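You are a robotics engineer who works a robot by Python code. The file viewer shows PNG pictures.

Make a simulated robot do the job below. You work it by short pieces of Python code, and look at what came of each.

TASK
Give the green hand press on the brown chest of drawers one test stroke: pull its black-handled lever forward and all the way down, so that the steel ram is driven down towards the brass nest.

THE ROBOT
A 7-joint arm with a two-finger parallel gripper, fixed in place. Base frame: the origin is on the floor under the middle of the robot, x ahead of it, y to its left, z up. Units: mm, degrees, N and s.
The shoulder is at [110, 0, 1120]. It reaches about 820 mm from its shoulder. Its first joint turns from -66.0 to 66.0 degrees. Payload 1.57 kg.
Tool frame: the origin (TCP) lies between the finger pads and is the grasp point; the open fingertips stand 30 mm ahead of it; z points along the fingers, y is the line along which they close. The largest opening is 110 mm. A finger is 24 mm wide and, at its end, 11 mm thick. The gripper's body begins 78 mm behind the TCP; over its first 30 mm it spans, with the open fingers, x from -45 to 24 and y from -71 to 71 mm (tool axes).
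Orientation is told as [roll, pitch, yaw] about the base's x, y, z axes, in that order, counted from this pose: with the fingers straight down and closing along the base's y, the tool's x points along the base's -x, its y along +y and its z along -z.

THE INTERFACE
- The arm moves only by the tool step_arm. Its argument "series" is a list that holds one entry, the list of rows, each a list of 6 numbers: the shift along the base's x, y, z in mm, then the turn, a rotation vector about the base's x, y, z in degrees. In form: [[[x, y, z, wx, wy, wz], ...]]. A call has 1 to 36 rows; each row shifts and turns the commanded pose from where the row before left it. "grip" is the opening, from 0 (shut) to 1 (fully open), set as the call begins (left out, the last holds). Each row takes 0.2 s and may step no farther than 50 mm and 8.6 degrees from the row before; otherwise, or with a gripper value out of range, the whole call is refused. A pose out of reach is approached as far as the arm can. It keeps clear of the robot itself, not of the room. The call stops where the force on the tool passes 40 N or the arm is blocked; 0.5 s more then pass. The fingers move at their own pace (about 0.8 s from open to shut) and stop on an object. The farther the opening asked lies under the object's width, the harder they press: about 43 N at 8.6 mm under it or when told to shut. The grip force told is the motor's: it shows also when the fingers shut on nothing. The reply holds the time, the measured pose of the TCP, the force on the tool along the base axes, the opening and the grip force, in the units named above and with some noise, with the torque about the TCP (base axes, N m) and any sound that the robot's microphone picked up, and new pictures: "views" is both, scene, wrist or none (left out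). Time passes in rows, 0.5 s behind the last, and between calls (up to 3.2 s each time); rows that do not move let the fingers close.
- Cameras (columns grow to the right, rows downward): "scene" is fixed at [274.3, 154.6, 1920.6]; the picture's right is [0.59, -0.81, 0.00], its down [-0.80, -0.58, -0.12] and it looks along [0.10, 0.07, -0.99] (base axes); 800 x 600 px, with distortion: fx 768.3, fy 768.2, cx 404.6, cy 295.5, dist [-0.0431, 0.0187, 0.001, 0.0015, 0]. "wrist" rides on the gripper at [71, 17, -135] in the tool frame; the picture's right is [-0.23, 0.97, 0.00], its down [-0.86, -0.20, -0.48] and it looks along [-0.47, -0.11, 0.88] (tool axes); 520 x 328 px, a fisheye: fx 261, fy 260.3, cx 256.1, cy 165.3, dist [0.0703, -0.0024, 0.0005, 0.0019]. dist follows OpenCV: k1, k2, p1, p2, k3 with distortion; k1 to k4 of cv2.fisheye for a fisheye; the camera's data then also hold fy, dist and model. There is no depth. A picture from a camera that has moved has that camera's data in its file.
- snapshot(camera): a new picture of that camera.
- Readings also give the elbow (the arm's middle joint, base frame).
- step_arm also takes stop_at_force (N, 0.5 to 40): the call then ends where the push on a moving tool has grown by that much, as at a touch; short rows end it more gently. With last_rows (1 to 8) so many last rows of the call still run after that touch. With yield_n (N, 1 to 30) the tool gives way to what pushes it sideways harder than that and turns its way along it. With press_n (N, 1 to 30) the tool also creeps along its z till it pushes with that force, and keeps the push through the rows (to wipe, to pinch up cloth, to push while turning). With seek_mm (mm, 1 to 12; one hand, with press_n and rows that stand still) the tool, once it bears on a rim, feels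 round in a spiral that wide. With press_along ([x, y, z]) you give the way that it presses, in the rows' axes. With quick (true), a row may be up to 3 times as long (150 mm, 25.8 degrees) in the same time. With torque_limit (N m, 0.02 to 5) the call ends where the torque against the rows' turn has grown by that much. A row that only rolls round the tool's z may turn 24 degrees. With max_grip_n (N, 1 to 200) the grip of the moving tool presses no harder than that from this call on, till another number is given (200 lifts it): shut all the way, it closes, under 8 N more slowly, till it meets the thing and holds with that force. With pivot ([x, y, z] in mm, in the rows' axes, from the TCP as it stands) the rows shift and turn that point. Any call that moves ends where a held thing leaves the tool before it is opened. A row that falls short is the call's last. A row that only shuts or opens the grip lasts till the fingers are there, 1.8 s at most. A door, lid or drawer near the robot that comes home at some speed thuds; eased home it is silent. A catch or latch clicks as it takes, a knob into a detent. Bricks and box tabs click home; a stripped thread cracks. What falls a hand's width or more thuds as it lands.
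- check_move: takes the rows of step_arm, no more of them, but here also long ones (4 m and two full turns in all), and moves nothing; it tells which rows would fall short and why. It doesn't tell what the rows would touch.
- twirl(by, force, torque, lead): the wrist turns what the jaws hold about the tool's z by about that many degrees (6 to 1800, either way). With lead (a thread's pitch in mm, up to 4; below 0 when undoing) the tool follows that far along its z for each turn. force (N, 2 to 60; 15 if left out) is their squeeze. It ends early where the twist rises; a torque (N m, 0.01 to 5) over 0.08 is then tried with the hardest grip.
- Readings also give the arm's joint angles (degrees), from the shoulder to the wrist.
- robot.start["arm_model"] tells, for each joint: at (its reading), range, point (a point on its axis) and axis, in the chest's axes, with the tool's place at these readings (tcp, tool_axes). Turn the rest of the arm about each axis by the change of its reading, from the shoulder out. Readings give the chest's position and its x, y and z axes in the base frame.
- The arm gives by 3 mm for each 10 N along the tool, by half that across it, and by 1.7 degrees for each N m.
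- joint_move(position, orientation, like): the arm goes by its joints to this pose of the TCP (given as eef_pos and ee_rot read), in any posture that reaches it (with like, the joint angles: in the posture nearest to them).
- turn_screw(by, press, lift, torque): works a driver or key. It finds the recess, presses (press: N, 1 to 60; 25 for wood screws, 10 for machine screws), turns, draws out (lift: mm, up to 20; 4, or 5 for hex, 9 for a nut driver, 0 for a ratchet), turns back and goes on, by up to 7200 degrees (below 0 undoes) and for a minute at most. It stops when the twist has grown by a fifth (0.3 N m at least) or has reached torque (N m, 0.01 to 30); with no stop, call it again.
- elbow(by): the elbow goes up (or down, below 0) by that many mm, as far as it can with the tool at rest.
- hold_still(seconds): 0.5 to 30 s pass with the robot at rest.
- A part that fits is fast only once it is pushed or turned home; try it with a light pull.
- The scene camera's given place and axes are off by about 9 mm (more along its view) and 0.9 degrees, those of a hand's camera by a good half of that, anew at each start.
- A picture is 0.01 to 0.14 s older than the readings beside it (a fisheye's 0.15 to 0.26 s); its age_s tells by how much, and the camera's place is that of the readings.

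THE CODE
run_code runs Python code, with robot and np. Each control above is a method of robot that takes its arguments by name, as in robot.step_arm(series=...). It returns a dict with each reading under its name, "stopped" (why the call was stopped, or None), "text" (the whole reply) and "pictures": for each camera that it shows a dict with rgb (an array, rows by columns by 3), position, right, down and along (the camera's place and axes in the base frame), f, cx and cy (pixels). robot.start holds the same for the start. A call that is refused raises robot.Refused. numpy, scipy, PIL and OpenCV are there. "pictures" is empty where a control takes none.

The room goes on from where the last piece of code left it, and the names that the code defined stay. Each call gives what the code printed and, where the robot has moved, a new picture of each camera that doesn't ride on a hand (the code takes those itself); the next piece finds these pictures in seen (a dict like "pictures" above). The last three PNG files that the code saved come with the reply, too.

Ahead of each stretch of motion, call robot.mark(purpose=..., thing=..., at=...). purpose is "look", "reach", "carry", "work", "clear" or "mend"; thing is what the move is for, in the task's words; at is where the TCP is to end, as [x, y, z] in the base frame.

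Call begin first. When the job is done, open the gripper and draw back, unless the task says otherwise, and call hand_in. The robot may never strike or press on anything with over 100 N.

Request:
begin()

```text
The code runs in /workdir/runs/start0.
time_s: 0.0
eef_pos: [370.6, 33.2, 1261.0]
ee_rot: [0.0, 0.0, 0.0]
contact_force: [-0.4, 0.0, -0.8]
torque: [0.03, -0.01, 0.01]
width: 110.2
finger_force: 0.1
joint angles: [-16.0, -1.8, 1.1, 88.4, 0.0, 93.4, 17.2]
elbow: [126.2, 5.7, 1456.9]
chest position: [110.2, 0.4, 1119.3]
chest axes: [[1.0, 0.0, 0.0], [0.0, 1.0, 0.0], [0.0, 0.0, 1.0]]
at 0 s; pictures: scene
```

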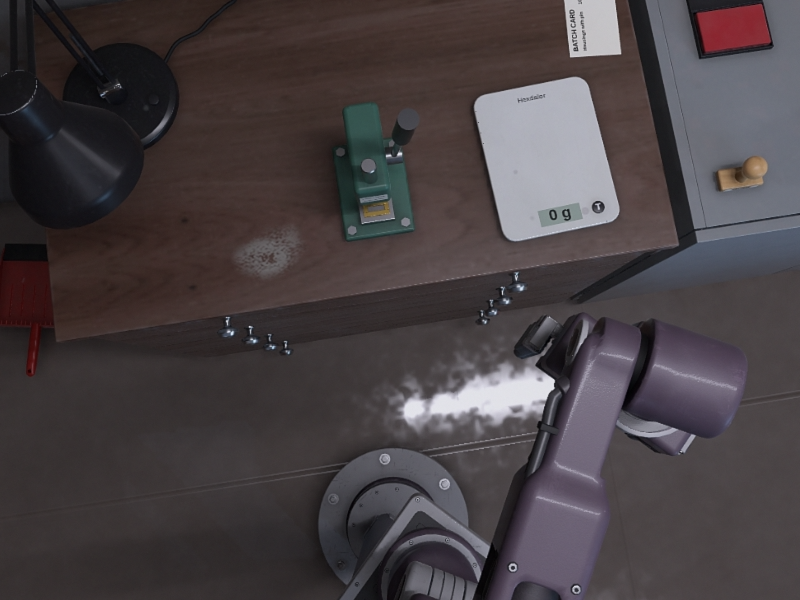

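```python
from PIL import Image
import cv2
print(robot.start.keys())
print(robot.start['arm_model'])
s=robot.snapshot(camera='scene')
print(s.keys())
p=s['pictures']['scene']
print({k:v for k,v in p.items() if k!='rgb'})
im=Image.fromarray(p['rgb']); im.save('scene0.png')
im.crop((310,80,450,260)).resize((980,1260),Image.LANCZOS).save('z0.png')
w=robot.snapshot(camera='wrist')['pictures']['wrist']
print({k:v for k,v in w.items() if k!='rgb'})
Image.fromarray(w['rgb']).resize((1040,656),Image.LANCZOS).save('w0.png')
```

```text
dict_keys(['stopped', 'text', 'time_s', 'eef_pos', 'ee_rot', 'contact_force', 'torque', 'width', 'finger_force', 'joint angles', 'elbow', 'chest position', 'chest axes', 'pictures', 'arm_model'])
{'at': [-16.03, -1.82, 1.14, 88.42, 0.03, 93.4, 17.18], 'range': [[-64.0, 64.0], [-84.0, 118.0], [-147.0, 147.0], [2.0, 147.0], [-164.0, 164.0], [-115.0, 115.0], [-172.0, 172.0]], 'point': [[0.0, 0.0, -114.0], [0.0, 0.0, 0.0], [-3.1, -0.9, 100.9], [15.4, 5.0, 337.1], [88.2, 27.5, 368.6], [259.9, 32.0, 378.4], [259.9, 32.0, 314.4]], 'axis': [[0.0, 0.0, -1.0], [-0.2762, 0.9611, 0.0], [-0.0306, -0.0088, 0.9995], [-0.2953, 0.9554, -0.0006], [0.9537, 0.2948, 0.0594], [-0.2953, 0.9554, 0.0], [0.0001, 0.0, -1.0]], 'slides': [False, False, False, False, False, False, False], 'tcp': [259.9, 32.0, 141.4], 'tool_axes': [[-1.0, 0.0, -0.0001], [0.0, 1.0, 0.0], [0.0001, 0.0, -1.0]]}
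dict_keys(['stopped', 'text', 'taken', 'pictures'])
{'position': array([ 274.3,  154.6, 1920.6]), 'right': array([ 0.5862, -0.8101,  0.    ]), 'down': array([-0.8042, -0.582 , -0.1204]), 'along': array([ 0.0975,  0.0706, -0.9927]), 'f': 768.3, 'cx': 404.6, 'cy': 295.5, 'fy': 768.2, 'dist': array([-0.0431,  0.0187,  0.001 ,  0.0015,  0.    ]), 'model': 'radial', 'age_s': 0.069}
{'position': array([ 298.6,   49. , 1397. ]), 'right': array([2.267e-01, 9.739e-01, 1.000e-04]), 'down': array([ 0.8549, -0.199 ,  0.4791]), 'along': array([ 0.4667, -0.1084, -0.8777]), 'f': 261.0, 'cx': 256.1, 'cy': 165.3, 'fy': 260.3, 'dist': array([ 0.0703, -0.0024,  0.0005,  0.0019]), 'model': 'fisheye', 'age_s': 0.256}
at 0 s; pictures: scene0.png, z0.png, w0.png
```

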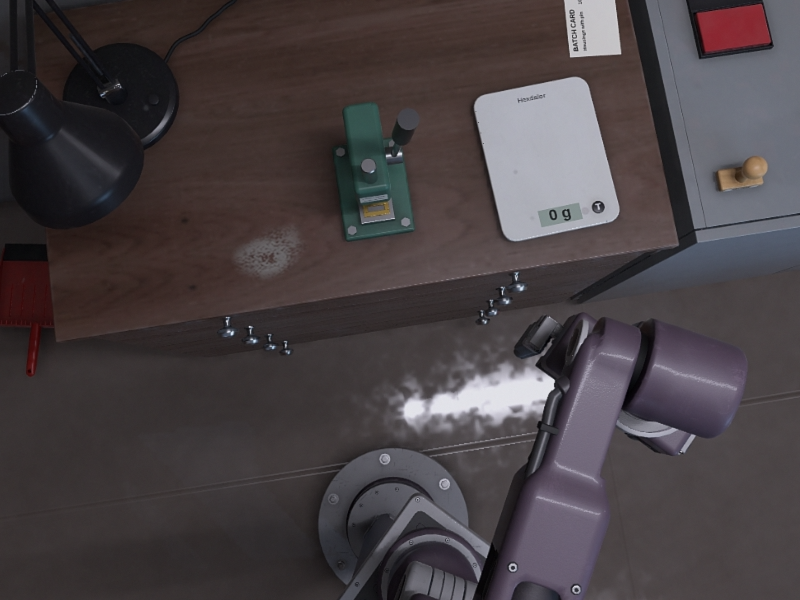

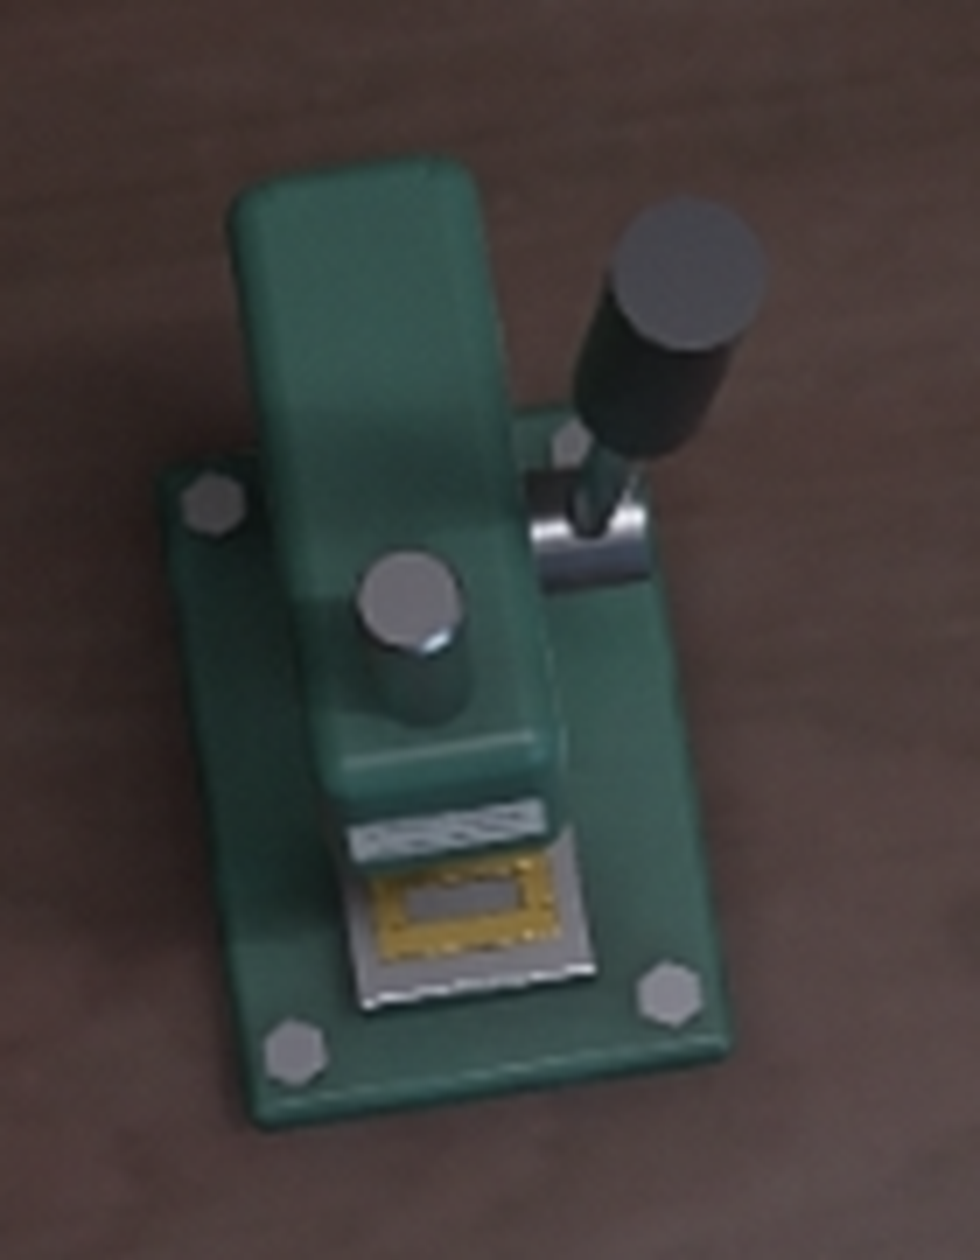

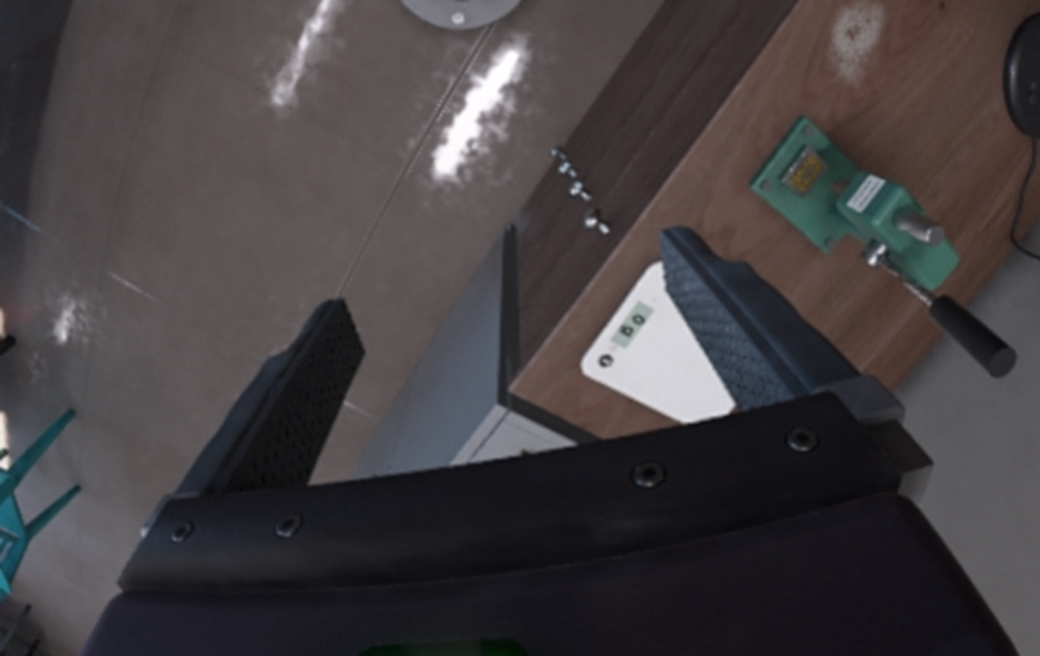

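```python
S0=p; W0=w
def grid(pic,box,sc,name,step=10):
    from PIL import ImageDraw
    im=Image.fromarray(pic['rgb'] if isinstance(pic,dict) else pic).crop(box)
    im=im.resize((im.width*sc,im.height*sc),Image.BICUBIC)
    a=np.asarray(im).astype(float); a=255*(a/255)**0.7
    im=Image.fromarray(a.clip(0,255).astype('uint8'))
    d=ImageDraw.Draw(im)
    for x in range((box[0]//step+1)*step,box[2],step):
        X=(x-box[0]+.5)*sc; d.line([(X,0),(X,8)],fill='yellow'); d.text((X+2,8),str(x),fill='yellow')
        for y in range((box[1]//step+1)*step,box[3],step):
            Y=(y-box[1]+.5)*sc; d.ellipse([X-1,Y-1,X+1,Y+1],fill='yellow')
    for y in range((box[1]//step+1)*step,box[3],step):
        Y=(y-box[1]+.5)*sc; d.line([(0,Y),(8,Y)],fill='yellow'); d.text((10,Y-4),str(y),fill='yellow')
    im.save(name)
def avg(cam,n=6):
    ps=[robot.snapshot(camera=cam)['pictures'][cam] for i in range(n)]
    q=dict(ps[-1]); q['rgb']=np.mean([x['rgb'] for x in ps],0).round().astype('uint8'); return q
S0=avg('scene'); W0=avg('wrist')
grid(W0,(365,45,520,200),7,'a.png')
grid(S0,(320,95,435,250),8,'b.png')
```

```text
at 0 s; pictures: a.png, b.png
```

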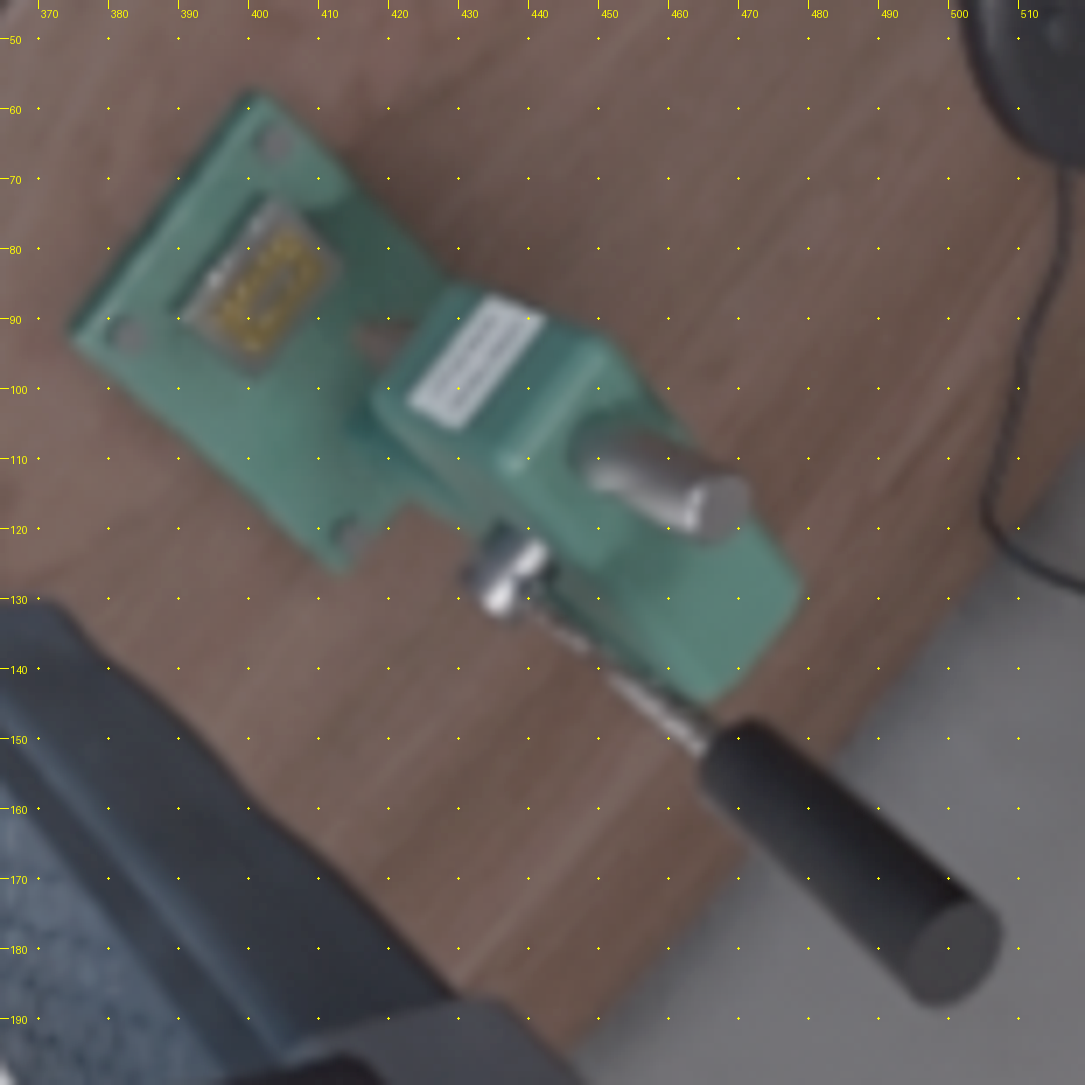

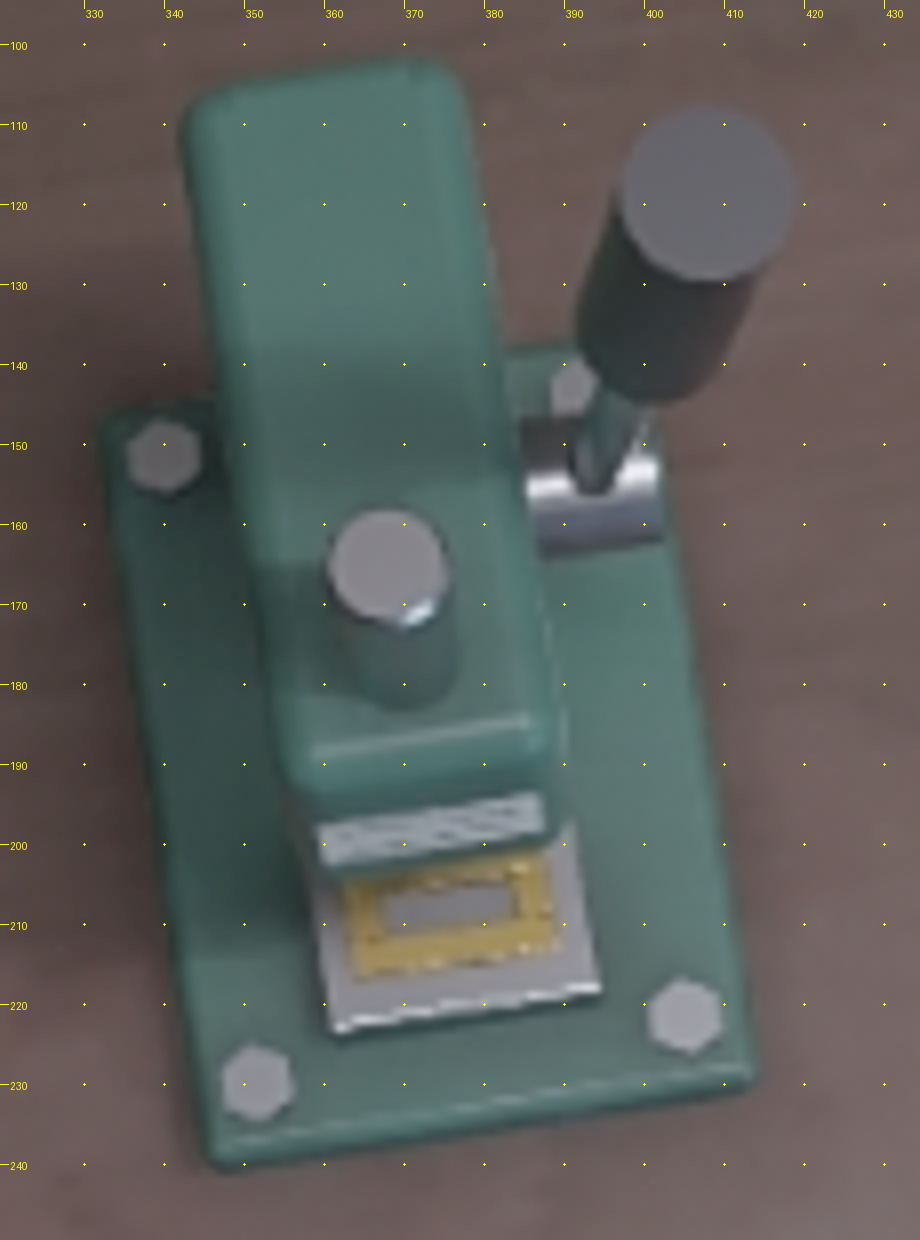

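```python
def KD(p): return np.array([[p['f'],0,p['cx']],[0,p['fy'],p['cy']],[0,0,1.]]),np.array(p['dist'],float)
def Rm(p): return np.array([p['right'],p['down'],p['along']],float).T
def ray(p,uv):
    K,D=KD(p); a=np.array([[uv]],float)
    n=(cv2.fisheye.undistortPoints(a,K,D) if p['model']=='fisheye' else cv2.undistortPoints(a,K,D))[0,0]
    d=Rm(p)@np.array([n[0],n[1],1.]); return np.array(p['position'],float),d/np.linalg.norm(d)
def proj(p,X):
    K,D=KD(p); X=np.atleast_2d(X).astype(float); c=np.linalg.solve(Rm(p),(X-p['position']).T).T
    if p['model']=='fisheye':
        r=np.hypot(c[:,0],c[:,1]); th=np.arctan2(r,c[:,2]); td=th*(1+D[0]*th**2+D[1]*th**4+D[2]*th**6+D[3]*th**8)
        return np.c_[K[0,0]*td*c[:,0]/r+K[0,2],K[1,1]*td*c[:,1]/r+K[1,2]]
    return cv2.projectPoints(c,np.zeros(3),np.zeros(3),K,D)[0][:,0]
def tri(obs):
    A=np.zeros((3,3));b=np.zeros(3);rs=[ray(p,uv) for p,uv in obs]
    for o,d in rs:
        M=np.eye(3)-np.outer(d,d);A+=M;b+=M@o
    X=np.linalg.solve(A,b); return X,[round(float(np.linalg.norm(np.cross(X-o,d))),1) for o,d in rs]
def onz(p,uv,z):
    o,d=ray(p,uv); return o+d*(z-o[2])/d[2]
np.set_printoptions(precision=1,suppress=True)
pts={'boltFL':((351.6,229.8),(403.8,65)),'boltFR':((405.1,221.4),(382.7,92.3)),'boltBR':((392.5,143),(414.5,121)),
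'ramtop':((368,165),(467.8,117.3)),'hend':((408,118.6),(500.8,180.8)),'hub':((393.7,154.6),(437.3,126.7)),'hbase':((402,135),(470.5,153.3)),'nest':((375.6,207.5),(402.5,86.2)),'label':((373.4,198.2),(432.5,96.2))}
for k,(a,b) in pts.items(): print(k,*tri([(S0,a),(W0,b)]))
print('T',tri([(S0,(598.5,207)),(W0,(303,180))]))
print('corner',tri([(S0,(678,245.5)),(W0,(254,194.5))]))
```

```text
boltFL [410.3 342.  874.2] [2.0, 2.0]
boltFR [463.2 288.7 873.5] [1.7, 1.7]
boltBR [544.4 369.2 873. ] [1.9, 1.9]
ramtop [ 452.2  332.  1090.2] [1.7, 1.7]
hend [ 489.8  304.7 1197.9] [1.6, 1.6]
hub [ 496.4  330.2 1016.3] [1.5, 1.5]
hbase [ 492.3  314.8 1124.6] [1.0, 1.0]
nest [453.7 332.  883.3] [1.9, 1.9]
label [ 439.1  318.6 1013.6] [1.9, 1.9]
T (array([632.2,  83.5, 887. ]), [0.4, 0.4])
corner (array([658.7, -39.3, 868.1]), [0.8, 0.8])
at 0 s; pictures: none, as the robot has not moved
```

```python
from scipy.spatial.transform import Rotation as Rot, Slerp
R0=np.diag([-1.,1,-1])
def Rof(e): return Rot.from_euler('xyz',e,degrees=True).as_matrix()@R0
def eof(R): return Rot.from_matrix(R@R0).as_euler('xyz',degrees=True)
def unit(v): v=np.array(v,float); return v/np.linalg.norm(v)
Z=np.array([0,0,1.])
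az=np.radians(44.8); U=np.array([np.cos(az),np.sin(az),0]); F=-U; RT=np.cross(U,Z); AX=np.cross(Z,F)
HUB=np.array([496.4,330.2,1016.3]); HE=np.array([489.8,304.7,1197.9])
print(RT,AX)
for uv in [(56,340),(300,303),(400,288),(678,246)]:
    X=onz(S0,uv,860); print('edge',X,(X-HUB)@F,(X-HUB)@RT)
for uv in [(505,240),(620,222)]:
    X=onz(S0,uv,885); print('scale',X,(X-HUB)@F,(X-HUB)@RT)
def grasp(alpha,rad,sgn=1):
    L=unit(HE-HUB); t=unit(np.cross(AX,L)); side=np.cross(L,t); side*=np.sign(side@RT)
    a=np.radians(alpha); z=-np.cos(a)*L-np.sin(a)*side; y=-t*sgn; x=np.cross(y,z)
    return HUB+rad*L,np.c_[x,y,z]
def arc(P,R,deg):
    Q=Rot.from_rotvec(AX*np.radians(deg)).as_matrix(); return HUB+Q@(P-HUB),Q@R
def rows_of(poses):
    return [list(map(float,np.r_[b[0]-a[0],Rot.from_matrix(b[1]@a[1].T).as_rotvec(degrees=True)])) for a,b in zip(poses[:-1],poses[1:])]
cur=(np.array(robot.start['eef_pos']),Rof(robot.start['ee_rot']))
for alpha in [0,20,30,40,50,60]:
    P,R=grasp(alpha,150)
    poses=[cur,(P-90*R[:,2],R),(P,R)]+[arc(P,R,d) for d in range(5,131,5)]
    r=robot.check_move(series=[rows_of(poses)])
    print(alpha,eof(R),r['text'][:700]); print()
```

```text
[ 0.7 -0.7  0. ] [ 0.7 -0.7  0. ]
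edge [ 42.9 587.5 860. ] 140.46119730792824 -502.1424348597249
edge [284.7 341.7 860. ] 142.09267400734308 -157.36793861840727
edge [383.2 241.4 860. ] 142.87914793449315 -16.718309231488337
edge [661.  -40.4 860. ] 144.34108450460818 378.8994413022973
scale [518.8 161.7 885. ] 102.82452603829589 135.3075823792926
scale [632.7  47.8 885. ] 102.31007925461464 296.40225177995984
0 [  7.1   4.2 -44.7] would fall short: row 13, 14, 15, 16, 17, 18, 19, 20, 21, 22, 23, 24, 25, 26, 27, 28 (row 13: joint 4 at its end (1 is at the shoulder); short by 5.0 mm and 2.0 degrees; no clear posture reaches the last pose from here; it does with the tool turned by [-11.0, 10.0, -1.0] degrees about the base axes)

20 [  7.8  24.  -42. ] every row is in reach

30 [  8.6  33.9 -40.4] would fall short: row 1, 22 (row 1: joint 6 at its end (1 is at the shoulder); short by 25.0 mm and 5.0 degrees; another posture of the arm reaches the last pose)

40 [  9.9  43.8 -38.3] would fall short: row 1 (row 1: joint 6 at its end (1 is at the shoulder); short by 52.0 mm and 11.0 degrees; another posture of the arm reaches the last pose)

50 [ 12.   53.6 -35.5] would fall short: row 1 (row 1: joint 6 at its end (1 is at the shoulder); short by 76.0 mm and 18.0 degrees; another posture of the arm reaches the last pose)

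60 [ 16.   63.3 -30.8] would fall short: row 1 (row 1: joint 6 at its end (1 is at the shoulder); short by 105.0 mm and 28.0 degrees; another posture of the arm reaches the last pose)
at 0 s; pictures: scene
```

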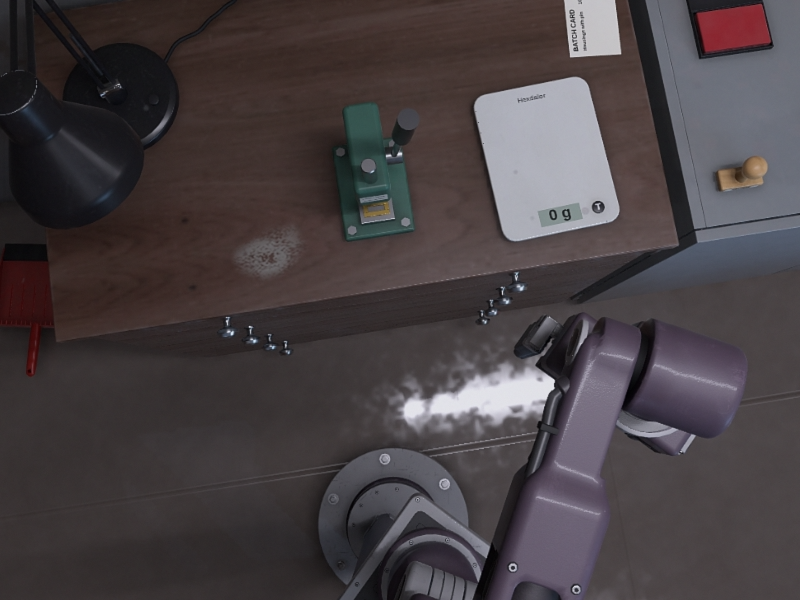

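```python
from scipy.optimize import least_squares
am=robot.start['arm_model']; CH=np.array(robot.start['chest position'])
q0=np.array(am['at']); rng=np.array(am['range']); PT=np.array(am['point']); AXS=np.array(am['axis'])
TA=np.array(am['tool_axes']).T
def fk(q):
    R=np.eye(3);t=np.zeros(3);ps=[]
    for i in range(7):
        ps.append(R@PT[i]+t+CH)
        Q=Rot.from_rotvec(unit(AXS[i])*np.radians(q[i]-q0[i])).as_matrix()
        t=t+R@(PT[i]-Q@PT[i]);R=R@Q
    return R@np.array(am['tcp'])+t+CH,R@TA,ps
def ik(P,R,q):
    def f(x):
        p,r,_=fk(x); return np.r_[p-P,5*Rot.from_matrix(r@R.T).as_rotvec(degrees=True),0.02*(x-q)]
    s=least_squares(f,np.clip(q,rng[:,0]+.1,rng[:,1]-.1),bounds=(rng[:,0],rng[:,1])); return s.x,np.linalg.norm(s.fun[:6])
def lerp(a,b,s):
    return a[0]+(b[0]-a[0])*s, Rot.from_rotvec(s*Rot.from_matrix(b[1]@a[1].T).as_rotvec()).as_matrix()@a[1]
for alpha in [22,30,40]:
    P,R=grasp(alpha,152); L=unit(HE-HUB)
    pre=(P-70*R[:,2],R)
    q=q0.copy()
    for s in np.linspace(0,1,8): q,e=ik(*lerp(cur,pre,s),q)
    print(alpha,'pre',q,round(e,1))
    for d in range(0,131,5):
        q,e=ik(*arc(P,R,d),q)
        if d%15==0: print(d,q,round(e,1),fk(q)[2][3],fk(q)[2][5])
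```

```text
22 pre [-22.2  49.9  44.   13.8  -7.6 115.   90.8] 0.3
0 [-15.4  42.1  40.1  50.5   0.5  87.4  89.3] 0.0 [ 337.6   81.2 1355.2] [ 546.   216.3 1377.7]
15 [-0.7 26.5 42.2 84.5 13.5 58.3 71.6] 0.0 [ 277.9   20.5 1411.5] [ 480.7  151.4 1353.8]
30 [ 16.9  19.6  51.4 106.7  33.4  37.9  42.8] 0.0 [ 239.3  -16.8 1430.6] [ 422.1   93.2 1306.8]
45 [ 41.3  31.1  75.3 124.2  55.1  16.8   4. ] 0.0 [ 262.1  -98.6 1404. ] [ 374.    45.5 1240. ]
60 [ 49.2  68.   95.2 140.2  43.6 -17.6  -9.9] 0.0 [ 333.9 -217.4 1247.4] [ 339.9   11.6 1158. ]
75 [ 53.3  95.2  90.4 147.   25.1 -25.2 -23.6] 0.0 [ 331.9 -252.3 1088.8] [ 322.    -6.2 1066.3]
90 [ 61.2 115.1  77.3 141.3   5.3 -10.5 -35.3] 0.0 [ 278.7 -251.9  971.5] [321.5  -6.6 971.2]
105 [  56.5  117.8   49.   134.7 -102.4  -30.4   41.8] 0.0 [ 287.  -229.4  946.6] [338.5  10.3 879.2]
120 [  37.9  118.    39.6  111.4 -118.7  -64.4   48.3] 0.0 [ 347.6 -162.4  943.1] [371.9  43.4 796.6]
30 pre [-12.9  55.3  86.6  18.8 -35.3 115.   97.3] 0.8
0 [ -0.3  55.6  84.7  55.1 -26.7  89.6 105.3] 0.0 [ 388.9   28.6 1307.5] [ 567.6  197.5 1361.2]
15 [ 21.6  50.   91.3  89.5 -23.6  60.3 100.4] 0.0 [ 359.4  -69.2 1335.9] [ 505.3  135.6 1338.3]
30 [ 38.   49.5  96.9 114.3 -25.7  34.6  93.9] 0.0 [ 326.6 -134.6 1340.3] [ 449.3   80.  1293.5]
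45 [ 47.6  51.3  94.4 134.  -30.9   8.4  84.8] 0.0 [ 306.  -174.5 1331.4] [ 403.5   34.5 1229.8]
60 [ 48.8  57.4  82.5 147.  -34.2 -15.7  65.8] 0.0 [ 318.2 -196.5 1297.7] [ 370.9    2.1 1151.5]
75 [ 52.4  83.6  81.5 147.  -15.5 -15.4  18.5] 0.0 [ 335.4 -248.7 1152.7] [ 353.8  -14.9 1064. ]
90 [ 59.  108.1  74.5 141.8 -33.2  -5.1   5.6] 0.0 [ 296.1 -258.4 1008.1] [353.4 -15.3 973.3]
105 [ 55.3 118.   66.6 114.8  26.9  28.4 -73.7] 0.0 [ 296.7 -225.7  952. ] [369.6   0.8 885.5]
120 [ 38.5 118.   56.5  90.5  41.4  60.8 -97.1] 0.0 [ 351.3 -162.4  948.3] [401.4  32.4 806.6]
40 pre [ -6.7  62.1 108.2  23.2 -44.  115.  101.4] 3.9
0 [  2.6  67.6 106.2  55.5 -38.1  94.4 112. ] 0.0 [ 419.3   12.1 1254.3] [ 592.5  177.  1335.3]
15 [ 21.1  70.1 111.   88.7 -39.8  71.3 111.6] 0.0 [ 411.4  -88.7 1242.7] [ 534.8  119.8 1314.1]
30 [ 34.1  75.4 113.2 112.3 -47.6  52.8 109.8] 0.0 [ 391.2 -160.3 1214.7] [ 483.1   68.4 1272.7]
45 [ 44.2  82.4 109.5 130.5 -61.4  36.2 107.5] 0.0 [ 366.2 -212.9 1173. ] [ 440.7   26.3 1213.7]
60 [ 51.4  92.8  99.  142.1 -83.3  23.9 105. ] 0.0 [ 340.7 -245.8 1107.1] [ 410.5   -3.6 1141.4]
75 [ 57.1 107.4  88.2 144.4 -92.4  18.9  86.4] 0.0 [ 307.1 -254.4 1018.2] [ 394.7  -19.3 1060.4]
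90 [ 60.7 118.   83.3 136.6 -58.2  18.2  31.6] 0.0 [ 278.  -244.4  958.6] [394.3 -19.7 976.5]
105 [ 54.1 118.   74.7 113.3   1.7  32.4 -45.6] 0.0 [ 303.4 -222.4  955.2] [409.3  -4.8 895.3]
120 [ 39.7 118.   65.5  89.   23.5  57.9 -80. ] 0.0 [ 350.4 -167.2  951.6] [438.8  24.4 822.3]
at 0 s; pictures: none, as the robot has not moved
```

```python
for alpha in [35,40,45,50]:
    P,R=grasp(alpha,150)
    pre=(P+70*RT+25*Z+5*F,R)
    poses=[cur,pre,(P,R)]+[arc(P,R,d) for d in list(range(7,113,7))+list(range(105,-1,-7))]+[pre]
    r=robot.check_move(series=[rows_of(poses)])
    print(alpha,pre[0],eof(R),r['text'][:500])
    q=q0.copy()
    for s in np.linspace(0,1,8): q,e=ik(*lerp(cur,pre,s),q)
    print('   pre',q,round(e,1))
print(r.keys())
# ram tip height
for z in range(920,1000,10): print(z,proj(W0,[453+1.5,332,z]))
```

```text
35 [ 536.8  256.2 1189.7] [  9.1  38.8 -39.4] would fall short: row 35 (row 35: joint 6 at its end (1 is at the shoulder); short by 6.0 mm and 0.0 degrees; another posture of the arm reaches the last pose)
   pre [ -8.3  61.6  95.6  19.3 -40.4 115.   94. ] 1.0
40 [ 536.8  256.2 1189.7] [  9.9  43.8 -38.3] would fall short: row 35 (row 35: joint 6 at its end (1 is at the shoulder); short by 9.0 mm and 0.0 degrees; no clear posture reaches the last pose from here; it does with the tool turned by [8.0, -7.0, -10.0] degrees about the base axes)
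   pre [ -5.4  64.8 107.3  22.6 -45.3 115.   97.4] 3.2
45 [ 536.8  256.2 1189.7] [ 10.8  48.7 -37. ] would fall short: row 1, 35 (row 1: joint 6 at its end (1 is at the shoulder); short by 19.0 mm and 4.0 degrees; no clear posture reaches the last pose from here; it does with the tool turned by [8.0, -6.0, -11.0] degrees about the base axes)
   pre [ -3.9  67.2 112.1  23.4 -44.8 115.   98.6] 5.5
50 [ 536.8  256.2 1189.7] [ 12.   53.6 -35.5] would fall short: row 1, 35 (row 1: joint 6 at its end (1 is at the shoulder); short by 28.0 mm and 7.0 degrees; no clear posture reaches the last pose from here; it does with the tool turned by [7.0, -5.0, -12.0] degrees about the base axes)
   pre [ -2.7  69.5 116.2  23.8 -43.9 115.   99.7] 7.6
dict_keys(['stopped', 'text', 'would fall short', 'pictures'])
920 [[411.5  89.7]]
930 [[414.1  90.9]]
940 [[416.7  92.1]]
950 [[419.5  93.4]]
960 [[422.3  94.7]]
970 [[425.2  96.1]]
980 [[428.2  97.5]]
990 [[431.2  99. ]]
at 0 s; pictures: scene
```

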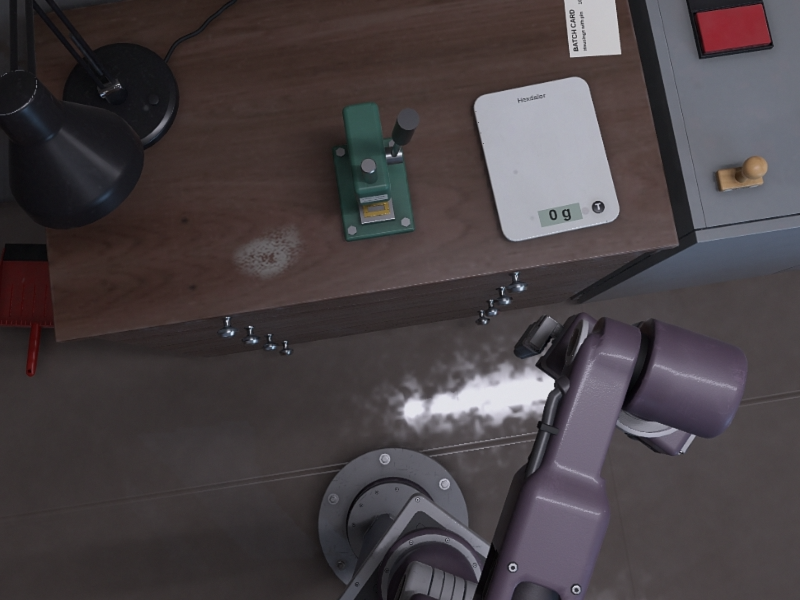

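```python
ALPHA=38
P,R=grasp(ALPHA,150)
pre=(P+62*RT+10*Z+6*F,R)
def ease(n): 
    t=np.linspace(0,1,n+1); return t*t*(3-2*t)
poses=[lerp(cur,pre,s) for s in ease(14)]
rows=rows_of(poses)
c=robot.check_move(series=[rows+rows_of([pre,(P,R)])]); print(c['text'])
if not c.get('would fall short'):
    robot.mark(purpose='reach',thing='black-handled lever of the green hand press',at=[float(v) for v in pre[0]])
    r=robot.step_arm(series=[rows],grip=0.6)
    print(r['text']); CMD=pre
    W1=avg('wrist'); grid(W1,(0,0,520,328),2,'a.png',20)
```

```text
every row is in reach
time_s: 3.3
eef_pos: [530.0, 260.7, 1174.9]
ee_rot: [9.5, 41.9, -39.0]
contact_force: [-0.2, -0.1, 0.0]
torque: [-0.02, 0.01, 0.0]
width: 66.3
finger_force: 0.1
joint angles: [-16.2, 57.2, 12.6, 15.2, 34.5, 114.7, 79.7]
elbow: [392.4, 91.7, 1279.1]
joints allow a turn about the tool's z of: [90.0, -250.0]
chest position: [110.2, 0.4, 1119.3]
chest axes: [[1.0, 0.0, 0.0], [0.0, 1.0, 0.0], [0.0, 0.0, 1.0]]
at 3 s; pictures: scene, a.png
```

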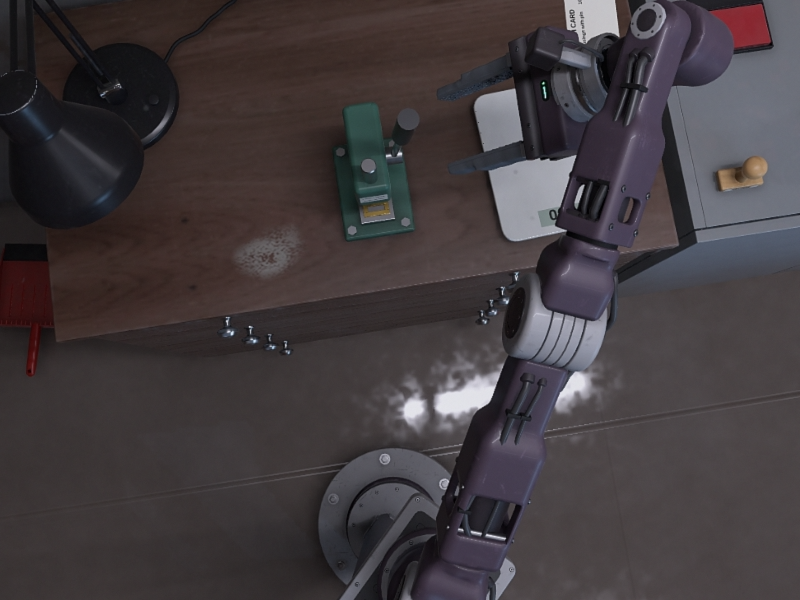

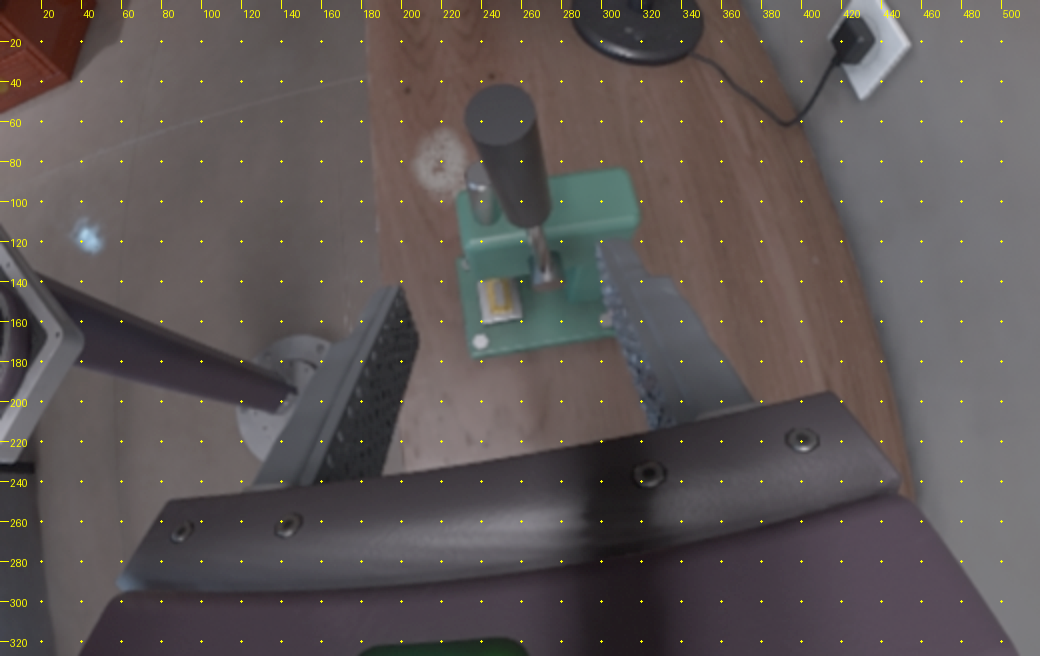

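```python
R1=r
grid(W1,(215,35,330,185),8,'a.png')
S1=avg('scene'); grid(S1,(390,50,540,190),7,'b.png')
for k,(a,b) in pts.items(): print(k,proj(W1,tri([(S0,a),(W0,b)])[0]))
Pm=np.array(r['eef_pos']);Rr=Rof(r['ee_rot'])
for sy in (-1,1):
    for sx in (-12,0,12):
        X=Pm+Rr@np.array([sx,sy*33.15,30]); print(sy,sx,proj(W1,X),proj(S1,X))
```

```text
boltFL [[233.4 134.6]]
boltFR [[239.7 173.6]]
boltBR [[302.7 162.6]]
ramtop [[236.2  88.7]]
hend [[241.1  58.1]]
hub [[269.8 137.3]]
hbase [[257.8 104.5]]
nest [[249.1 149.9]]
label [[228.1 121.8]]
-1 -12 [[215.3 168.4]] [[459.3 158.8]]
-1 0 [[210.4 154.1]] [[451.6 158.6]]
-1 12 [[205.2 139. ]] [[443.6 158.5]]
1 -12 [[305.4 149.8]] [[449.8  96.4]]
1 0 [[302.8 134.4]] [[441.9  95.7]]
1 12 [[300.  118.1]] [[433.9  94.9]]
at 3 s; pictures: a.png, b.png
```

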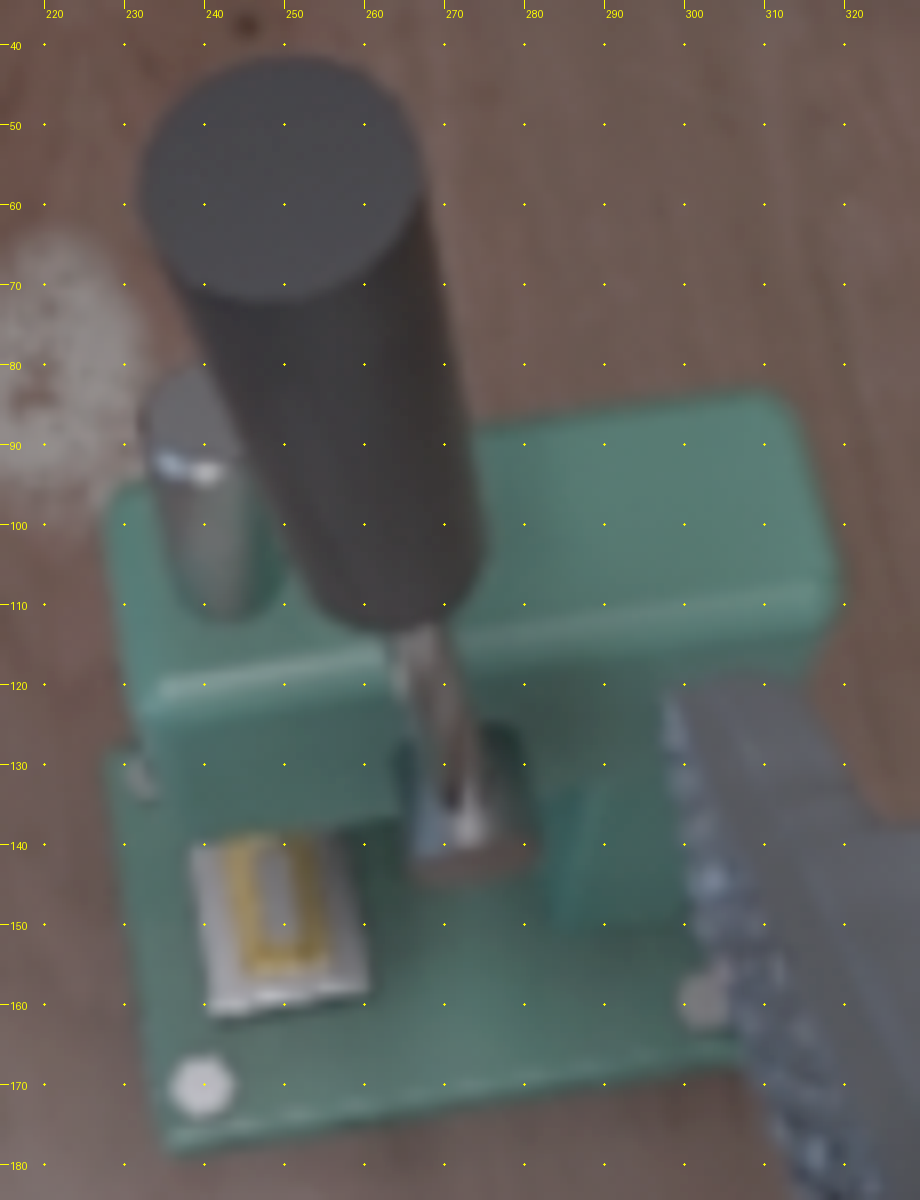

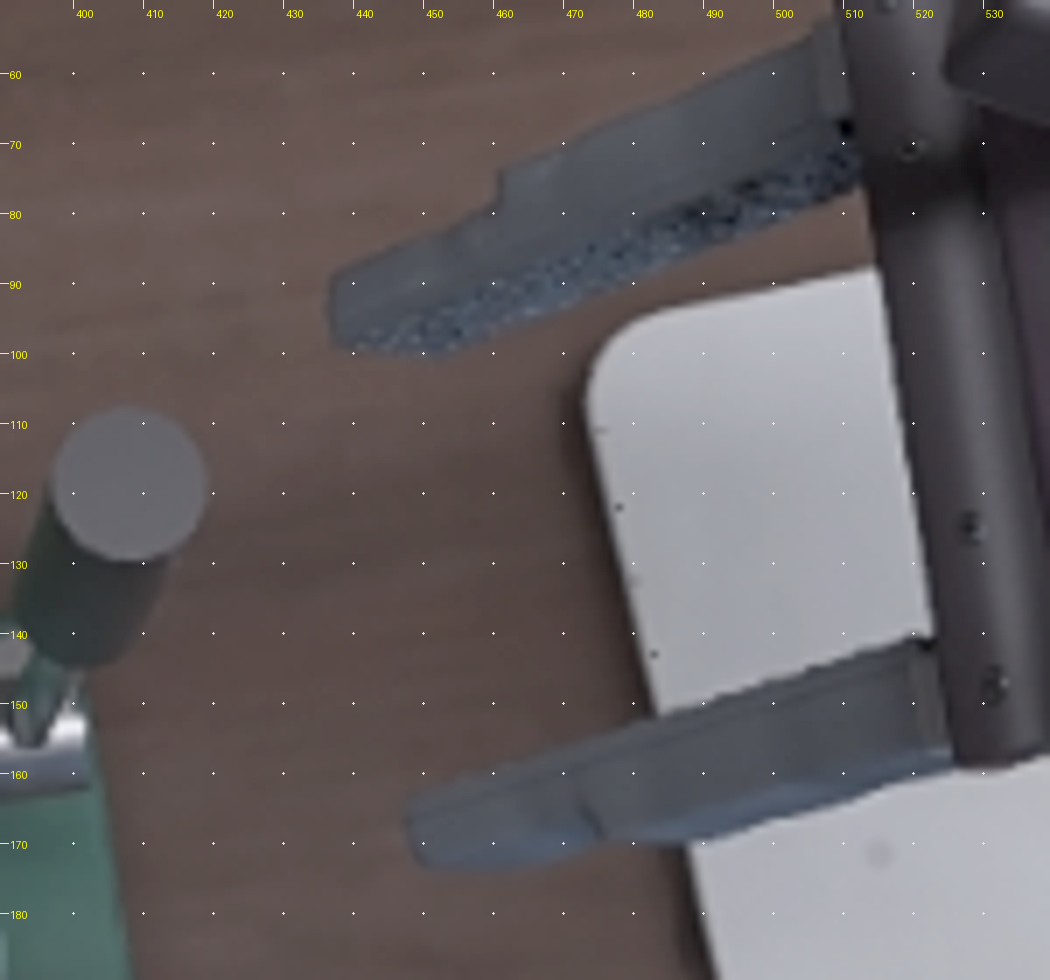

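```python
w1={'boltFL':(231.8,131.6),'boltFR':(239.7,170.2),'boltBR':(302.8,159.3),'ramtop':(239.7,86.8),'hend':(249.6,56.6),'hub':(272.6,134.5),'hbase':(263.6,102.5),'nest':(248.8,146.6)}
names=list(pts); X0=np.array([tri([(S0,pts[k][0]),(W0,pts[k][1])])[0] for k in names])
def adj(p,d):
    q=dict(p); Rc=Rm(p); q['position']=np.array(p['position'])+Rc@d[:3]; Rn=Rc@Rot.from_rotvec(d[3:],degrees=True).as_matrix()
    q['right'],q['down'],q['along']=Rn.T; return q
def res(x):
    ds,dw=x[:6],x[6:12]; X=x[12:].reshape(-1,3); s,a,b=adj(S0,ds),adj(W0,dw),adj(W1,dw)
    e=[ds[:3]/[5,5,8],ds[3:]/.55,dw[:3]/3,dw[3:]/.35]
    for k,Xk in zip(names,X):
        sg=1.2 if k in('hub','hbase','boltBR','nest') else .5
        e+= [(proj(s,Xk)[0]-pts[k][0])/sg,(proj(a,Xk)[0]-pts[k][1])/sg]
        if k in w1: e.append((proj(b,Xk)[0]-w1[k])/sg)
    e.append((proj(s,Pm+Rr@np.array([0,33.15,30]))[0]-[445,100])/1.5)
    e.append((proj(s,Pm+Rr@np.array([11,-33.15,30]))[0]-[447.5,163.5])/1.5)
    m=(proj(b,Pm+Rr@np.array([11,33.15,30]))[0]+proj(b,Pm+Rr@np.array([11,-33.15,30]))[0])/2
    e.append((m-np.array([297.5+200,120.5+141])/2)/1.5)
    d=dict(zip(names,X))
    e.append((d['ramtop']-d['nest'])[:2]/1.); e.append(np.array([d['boltFL'][2]-d['boltFR'][2],d['boltBR'][2]-d['boltFR'][2]])/.5)
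    return np.concatenate(e)
sol=least_squares(res,np.r_[np.zeros(12),X0.ravel()])
print(sol.x[:12],sol.cost); print(sol.fun)
DS,DW=sol.x[:6],sol.x[6:12]
D=dict(zip(names,sol.x[12:].reshape(-1,3)))
for k in D: print(k,D[k],np.array([(D[k]-D['hub'])@v for v in (F,RT,Z)]))
for a,b in(('boltFL','boltFR'),('boltFR','boltBR')):
    v=D[b]-D[a];print(np.degrees(np.arctan2(v[1],v[0])),np.linalg.norm(v))
s=adj(S0,DS)
B=[onz(s,uv,D['boltFR'][2]) for uv in [(351.6,229.8),(405.1,221.4),(339.9,151.4)]]
for v in (B[1]-B[0],B[2]-B[0]): print(np.degrees(np.arctan2(v[1],v[0])),np.linalg.norm(v))
```

```text
[-0.4 -4.2 -3.7  0.1 -0.2 -0.1  0.2 -1.8  0.  -0.1  0.6 -0.1] 10.278708061941373
[-0.1 -0.8 -0.5  0.1 -0.3 -0.2  0.1 -0.6  0.  -0.4  1.8 -0.4  0.2  0.8
  0.6 -0.9  1.3  0.6 -0.2 -0.2  1.5 -0.1 -0.8  1.1  0.  -0.1  0.5 -0.
 -0.3  0.3 -0.1 -0.3 -0.6  0.1 -0.2 -0.3  0.2 -0.3 -1.2 -0.2 -0.  -0.6
 -0.3 -0.3 -0.   0.1 -0.4  0.3 -0.5 -0.3 -0.4  0.4 -0.3  0.  -0.2 -0.
  0.4 -0.3  0.   0.4  0.2 -0.1  0.1 -0.3 -0.1  1.1 -0.2  0.5  0.7  0.8
 -0.   0.1  0.2 -0. ]
boltFL [410.1 348.6 875.2] [  56.   -69.5 -137.8]
boltFR [463.9 296.  875. ] [  55.     5.7 -137.9]
boltBR [545.2 377.  875. ] [ -59.7    5.5 -137.9]
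ramtop [ 454.2  339.8 1087.1] [ 31.  -32.3  74.1]
hend [ 492.5  312.2 1195.5] [ 23.3  14.4 182.6]
hub [ 498.9  338.8 1012.9] [0. 0. 0.]
hbase [ 495.4  323.  1121.3] [ 13.6   8.7 108.4]
nest [454.2 339.7 883.1] [  31.1  -32.2 -129.9]
label [ 440.5  326.1 1010.9] [ 50.4 -32.1  -2.1]
-44.38887865095177 75.26255335554718
44.91588771580122 114.69898115784407
-44.93772271824156 75.44819821204712
44.90811532883874 114.35354148552295
at 3 s; pictures: none, as the robot has not moved
```

```python
az=np.radians(45.0); U=np.array([np.cos(az),np.sin(az),0]); F=-U; RT=np.cross(U,Z); AX=np.cross(Z,F)
HUB=D['hub'].copy(); HE=D['hend'].copy()
P,R=grasp(ALPHA,150)
rows=rows_of([lerp(CMD,(P,R),s) for s in ease(6)])
c=robot.check_move(series=[rows+rows_of([arc(P,R,d) for d in range(0,111,5)])]); print(P,c['text'])
if not c.get('would fall short'):
    robot.mark(purpose='reach',thing='black-handled lever of the green hand press',at=[float(v) for v in P])
    r=robot.step_arm(series=[rows],grip=0.42)
    print(r['text']); CMD=(P,R)
    W2=avg('wrist'); grid(W2,(160,40,360,260),5,'a.png',10)
    for k in D: print(k,proj(adj(W2,DW),D[k]))
    print('tcp',proj(adj(W2,DW),r['eef_pos']))
```

```text
[ 493.7  317.2 1161.3] every row is in reach
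time_s: 5.0
eef_pos: [492.6, 318.3, 1162.4]
ee_rot: [10.0, 41.8, -38.1]
contact_force: [1.1, -0.4, 0.2]
torque: [-0.02, 0.0, 0.04]
width: 46.1
finger_force: 0.0
joint angles: [-22.5, 48.8, 9.4, 37.1, 35.8, 99.4, 75.5]
elbow: [358.8, 108.0, 1322.3]
joints allow a turn about the tool's z of: [100.0, -260.0]
chest position: [110.2, 0.4, 1119.3]
chest axes: [[1.0, 0.0, 0.0], [0.0, 1.0, 0.0], [0.0, 0.0, 1.0]]
boltFL [[228.5 164.6]]
boltFR [[235.4 207.4]]
boltBR [[302.5 196.1]]
ramtop [[234.  142.4]]
hend [[242.  157.2]]
hub [[270.5 185.1]]
hbase [[260.3 175. ]]
nest [[245.7 182.4]]
label [[224.2 165.9]]
tcp [[251.9 164.4]]
at 5 s; pictures: scene, a.png
```

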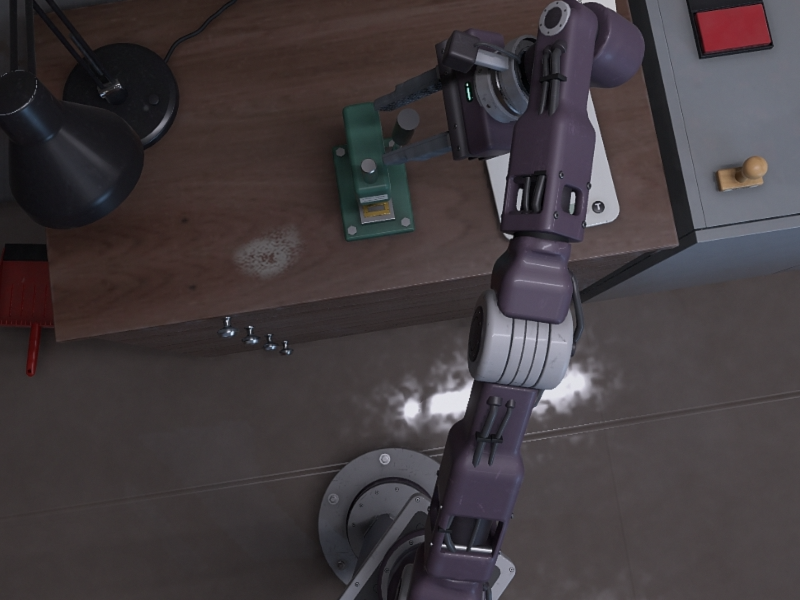

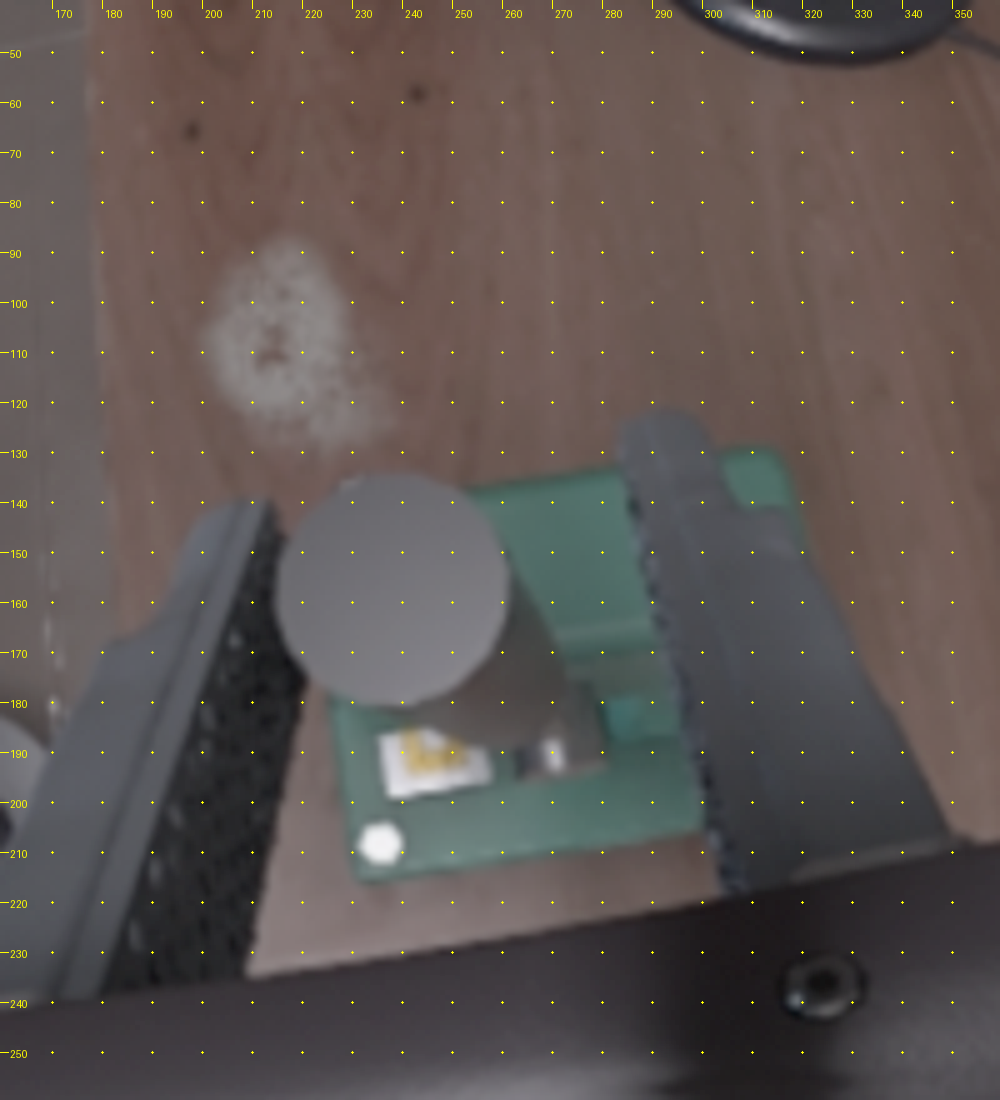

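```python
w2={'boltFR':(235.7,208.2),'hend':(238,157.3)}
def res2(x):
    b=adj(W2,x[6:12]); d=dict(zip(names,x[12:].reshape(-1,3)))
    return np.concatenate([res(x)]+[(proj(b,d[k])[0]-w2[k])/.6 for k in w2])
sol2=least_squares(res2,sol.x); print(sol2.x[:12],sol2.cost,sol2.fun[-4:])
D2=dict(zip(names,sol2.x[12:].reshape(-1,3)))
for k in D2: print(k,D2[k],np.array([(D2[k]-D[k])@v for v in (F,RT,Z)]))
G=(CMD[0]+1.5*F,CMD[1])
robot.mark(purpose='reach',thing='black-handled lever of the green hand press',at=[float(v) for v in G[0]])
r=robot.step_arm(series=[rows_of([CMD,G])+[[0]*6]*5],grip=0.0,max_grip_n=35)
CMD=G; print(r['text'])
W3=avg('wrist'); grid(W3,(160,40,360,260),4,'a.png',10)
```

```text
[-1.2 -3.2 -2.6  0.1 -0.  -0.4  1.  -1.7  1.2 -0.3  0.5 -0.5] 19.17091376652817 [-0.7 -1.1  2.4 -0.1]
boltFL [410.3 347.4 872.6] [ 0.8  1.  -2.5]
boltFR [464.7 294.9 872.5] [ 0.2  1.3 -2.6]
boltBR [545.3 376.5 872.5] [ 0.2  0.5 -2.6]
ramtop [ 454.   339.2 1085.2] [ 0.5  0.3 -1.9]
hend [ 492.   311.6 1194.2] [ 0.7  0.  -1.3]
hub [ 498.9  338.3 1010.9] [ 0.3  0.4 -2. ]
hbase [ 495.3  322.8 1119.4] [ 0.2  0.1 -1.9]
nest [454.2 339.  880.3] [ 0.5  0.5 -2.8]
label [ 440.6  325.2 1008.7] [ 0.6  0.7 -2.1]
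time_s: 6.3
eef_pos: [491.5, 316.3, 1163.5]
ee_rot: [10.2, 41.8, -38.1]
contact_force: [-0.2, -0.8, 1.3]
mean force: [-0.09, -0.17, -0.2]
torque: [-0.03, 0.03, 0.06]
width: 21.6
finger_force: 32.8
joint angles: [-22.4, 48.2, 9.2, 38.4, 35.9, 98.8, 74.9]
elbow: [355.9, 106.9, 1325.6]
joints allow a turn about the tool's z of: [100.0, -260.0]
chest position: [110.2, 0.4, 1119.3]
chest axes: [[1.0, 0.0, 0.0], [0.0, 1.0, 0.0], [0.0, 0.0, 1.0]]
at 6 s; pictures: scene, a.png
```

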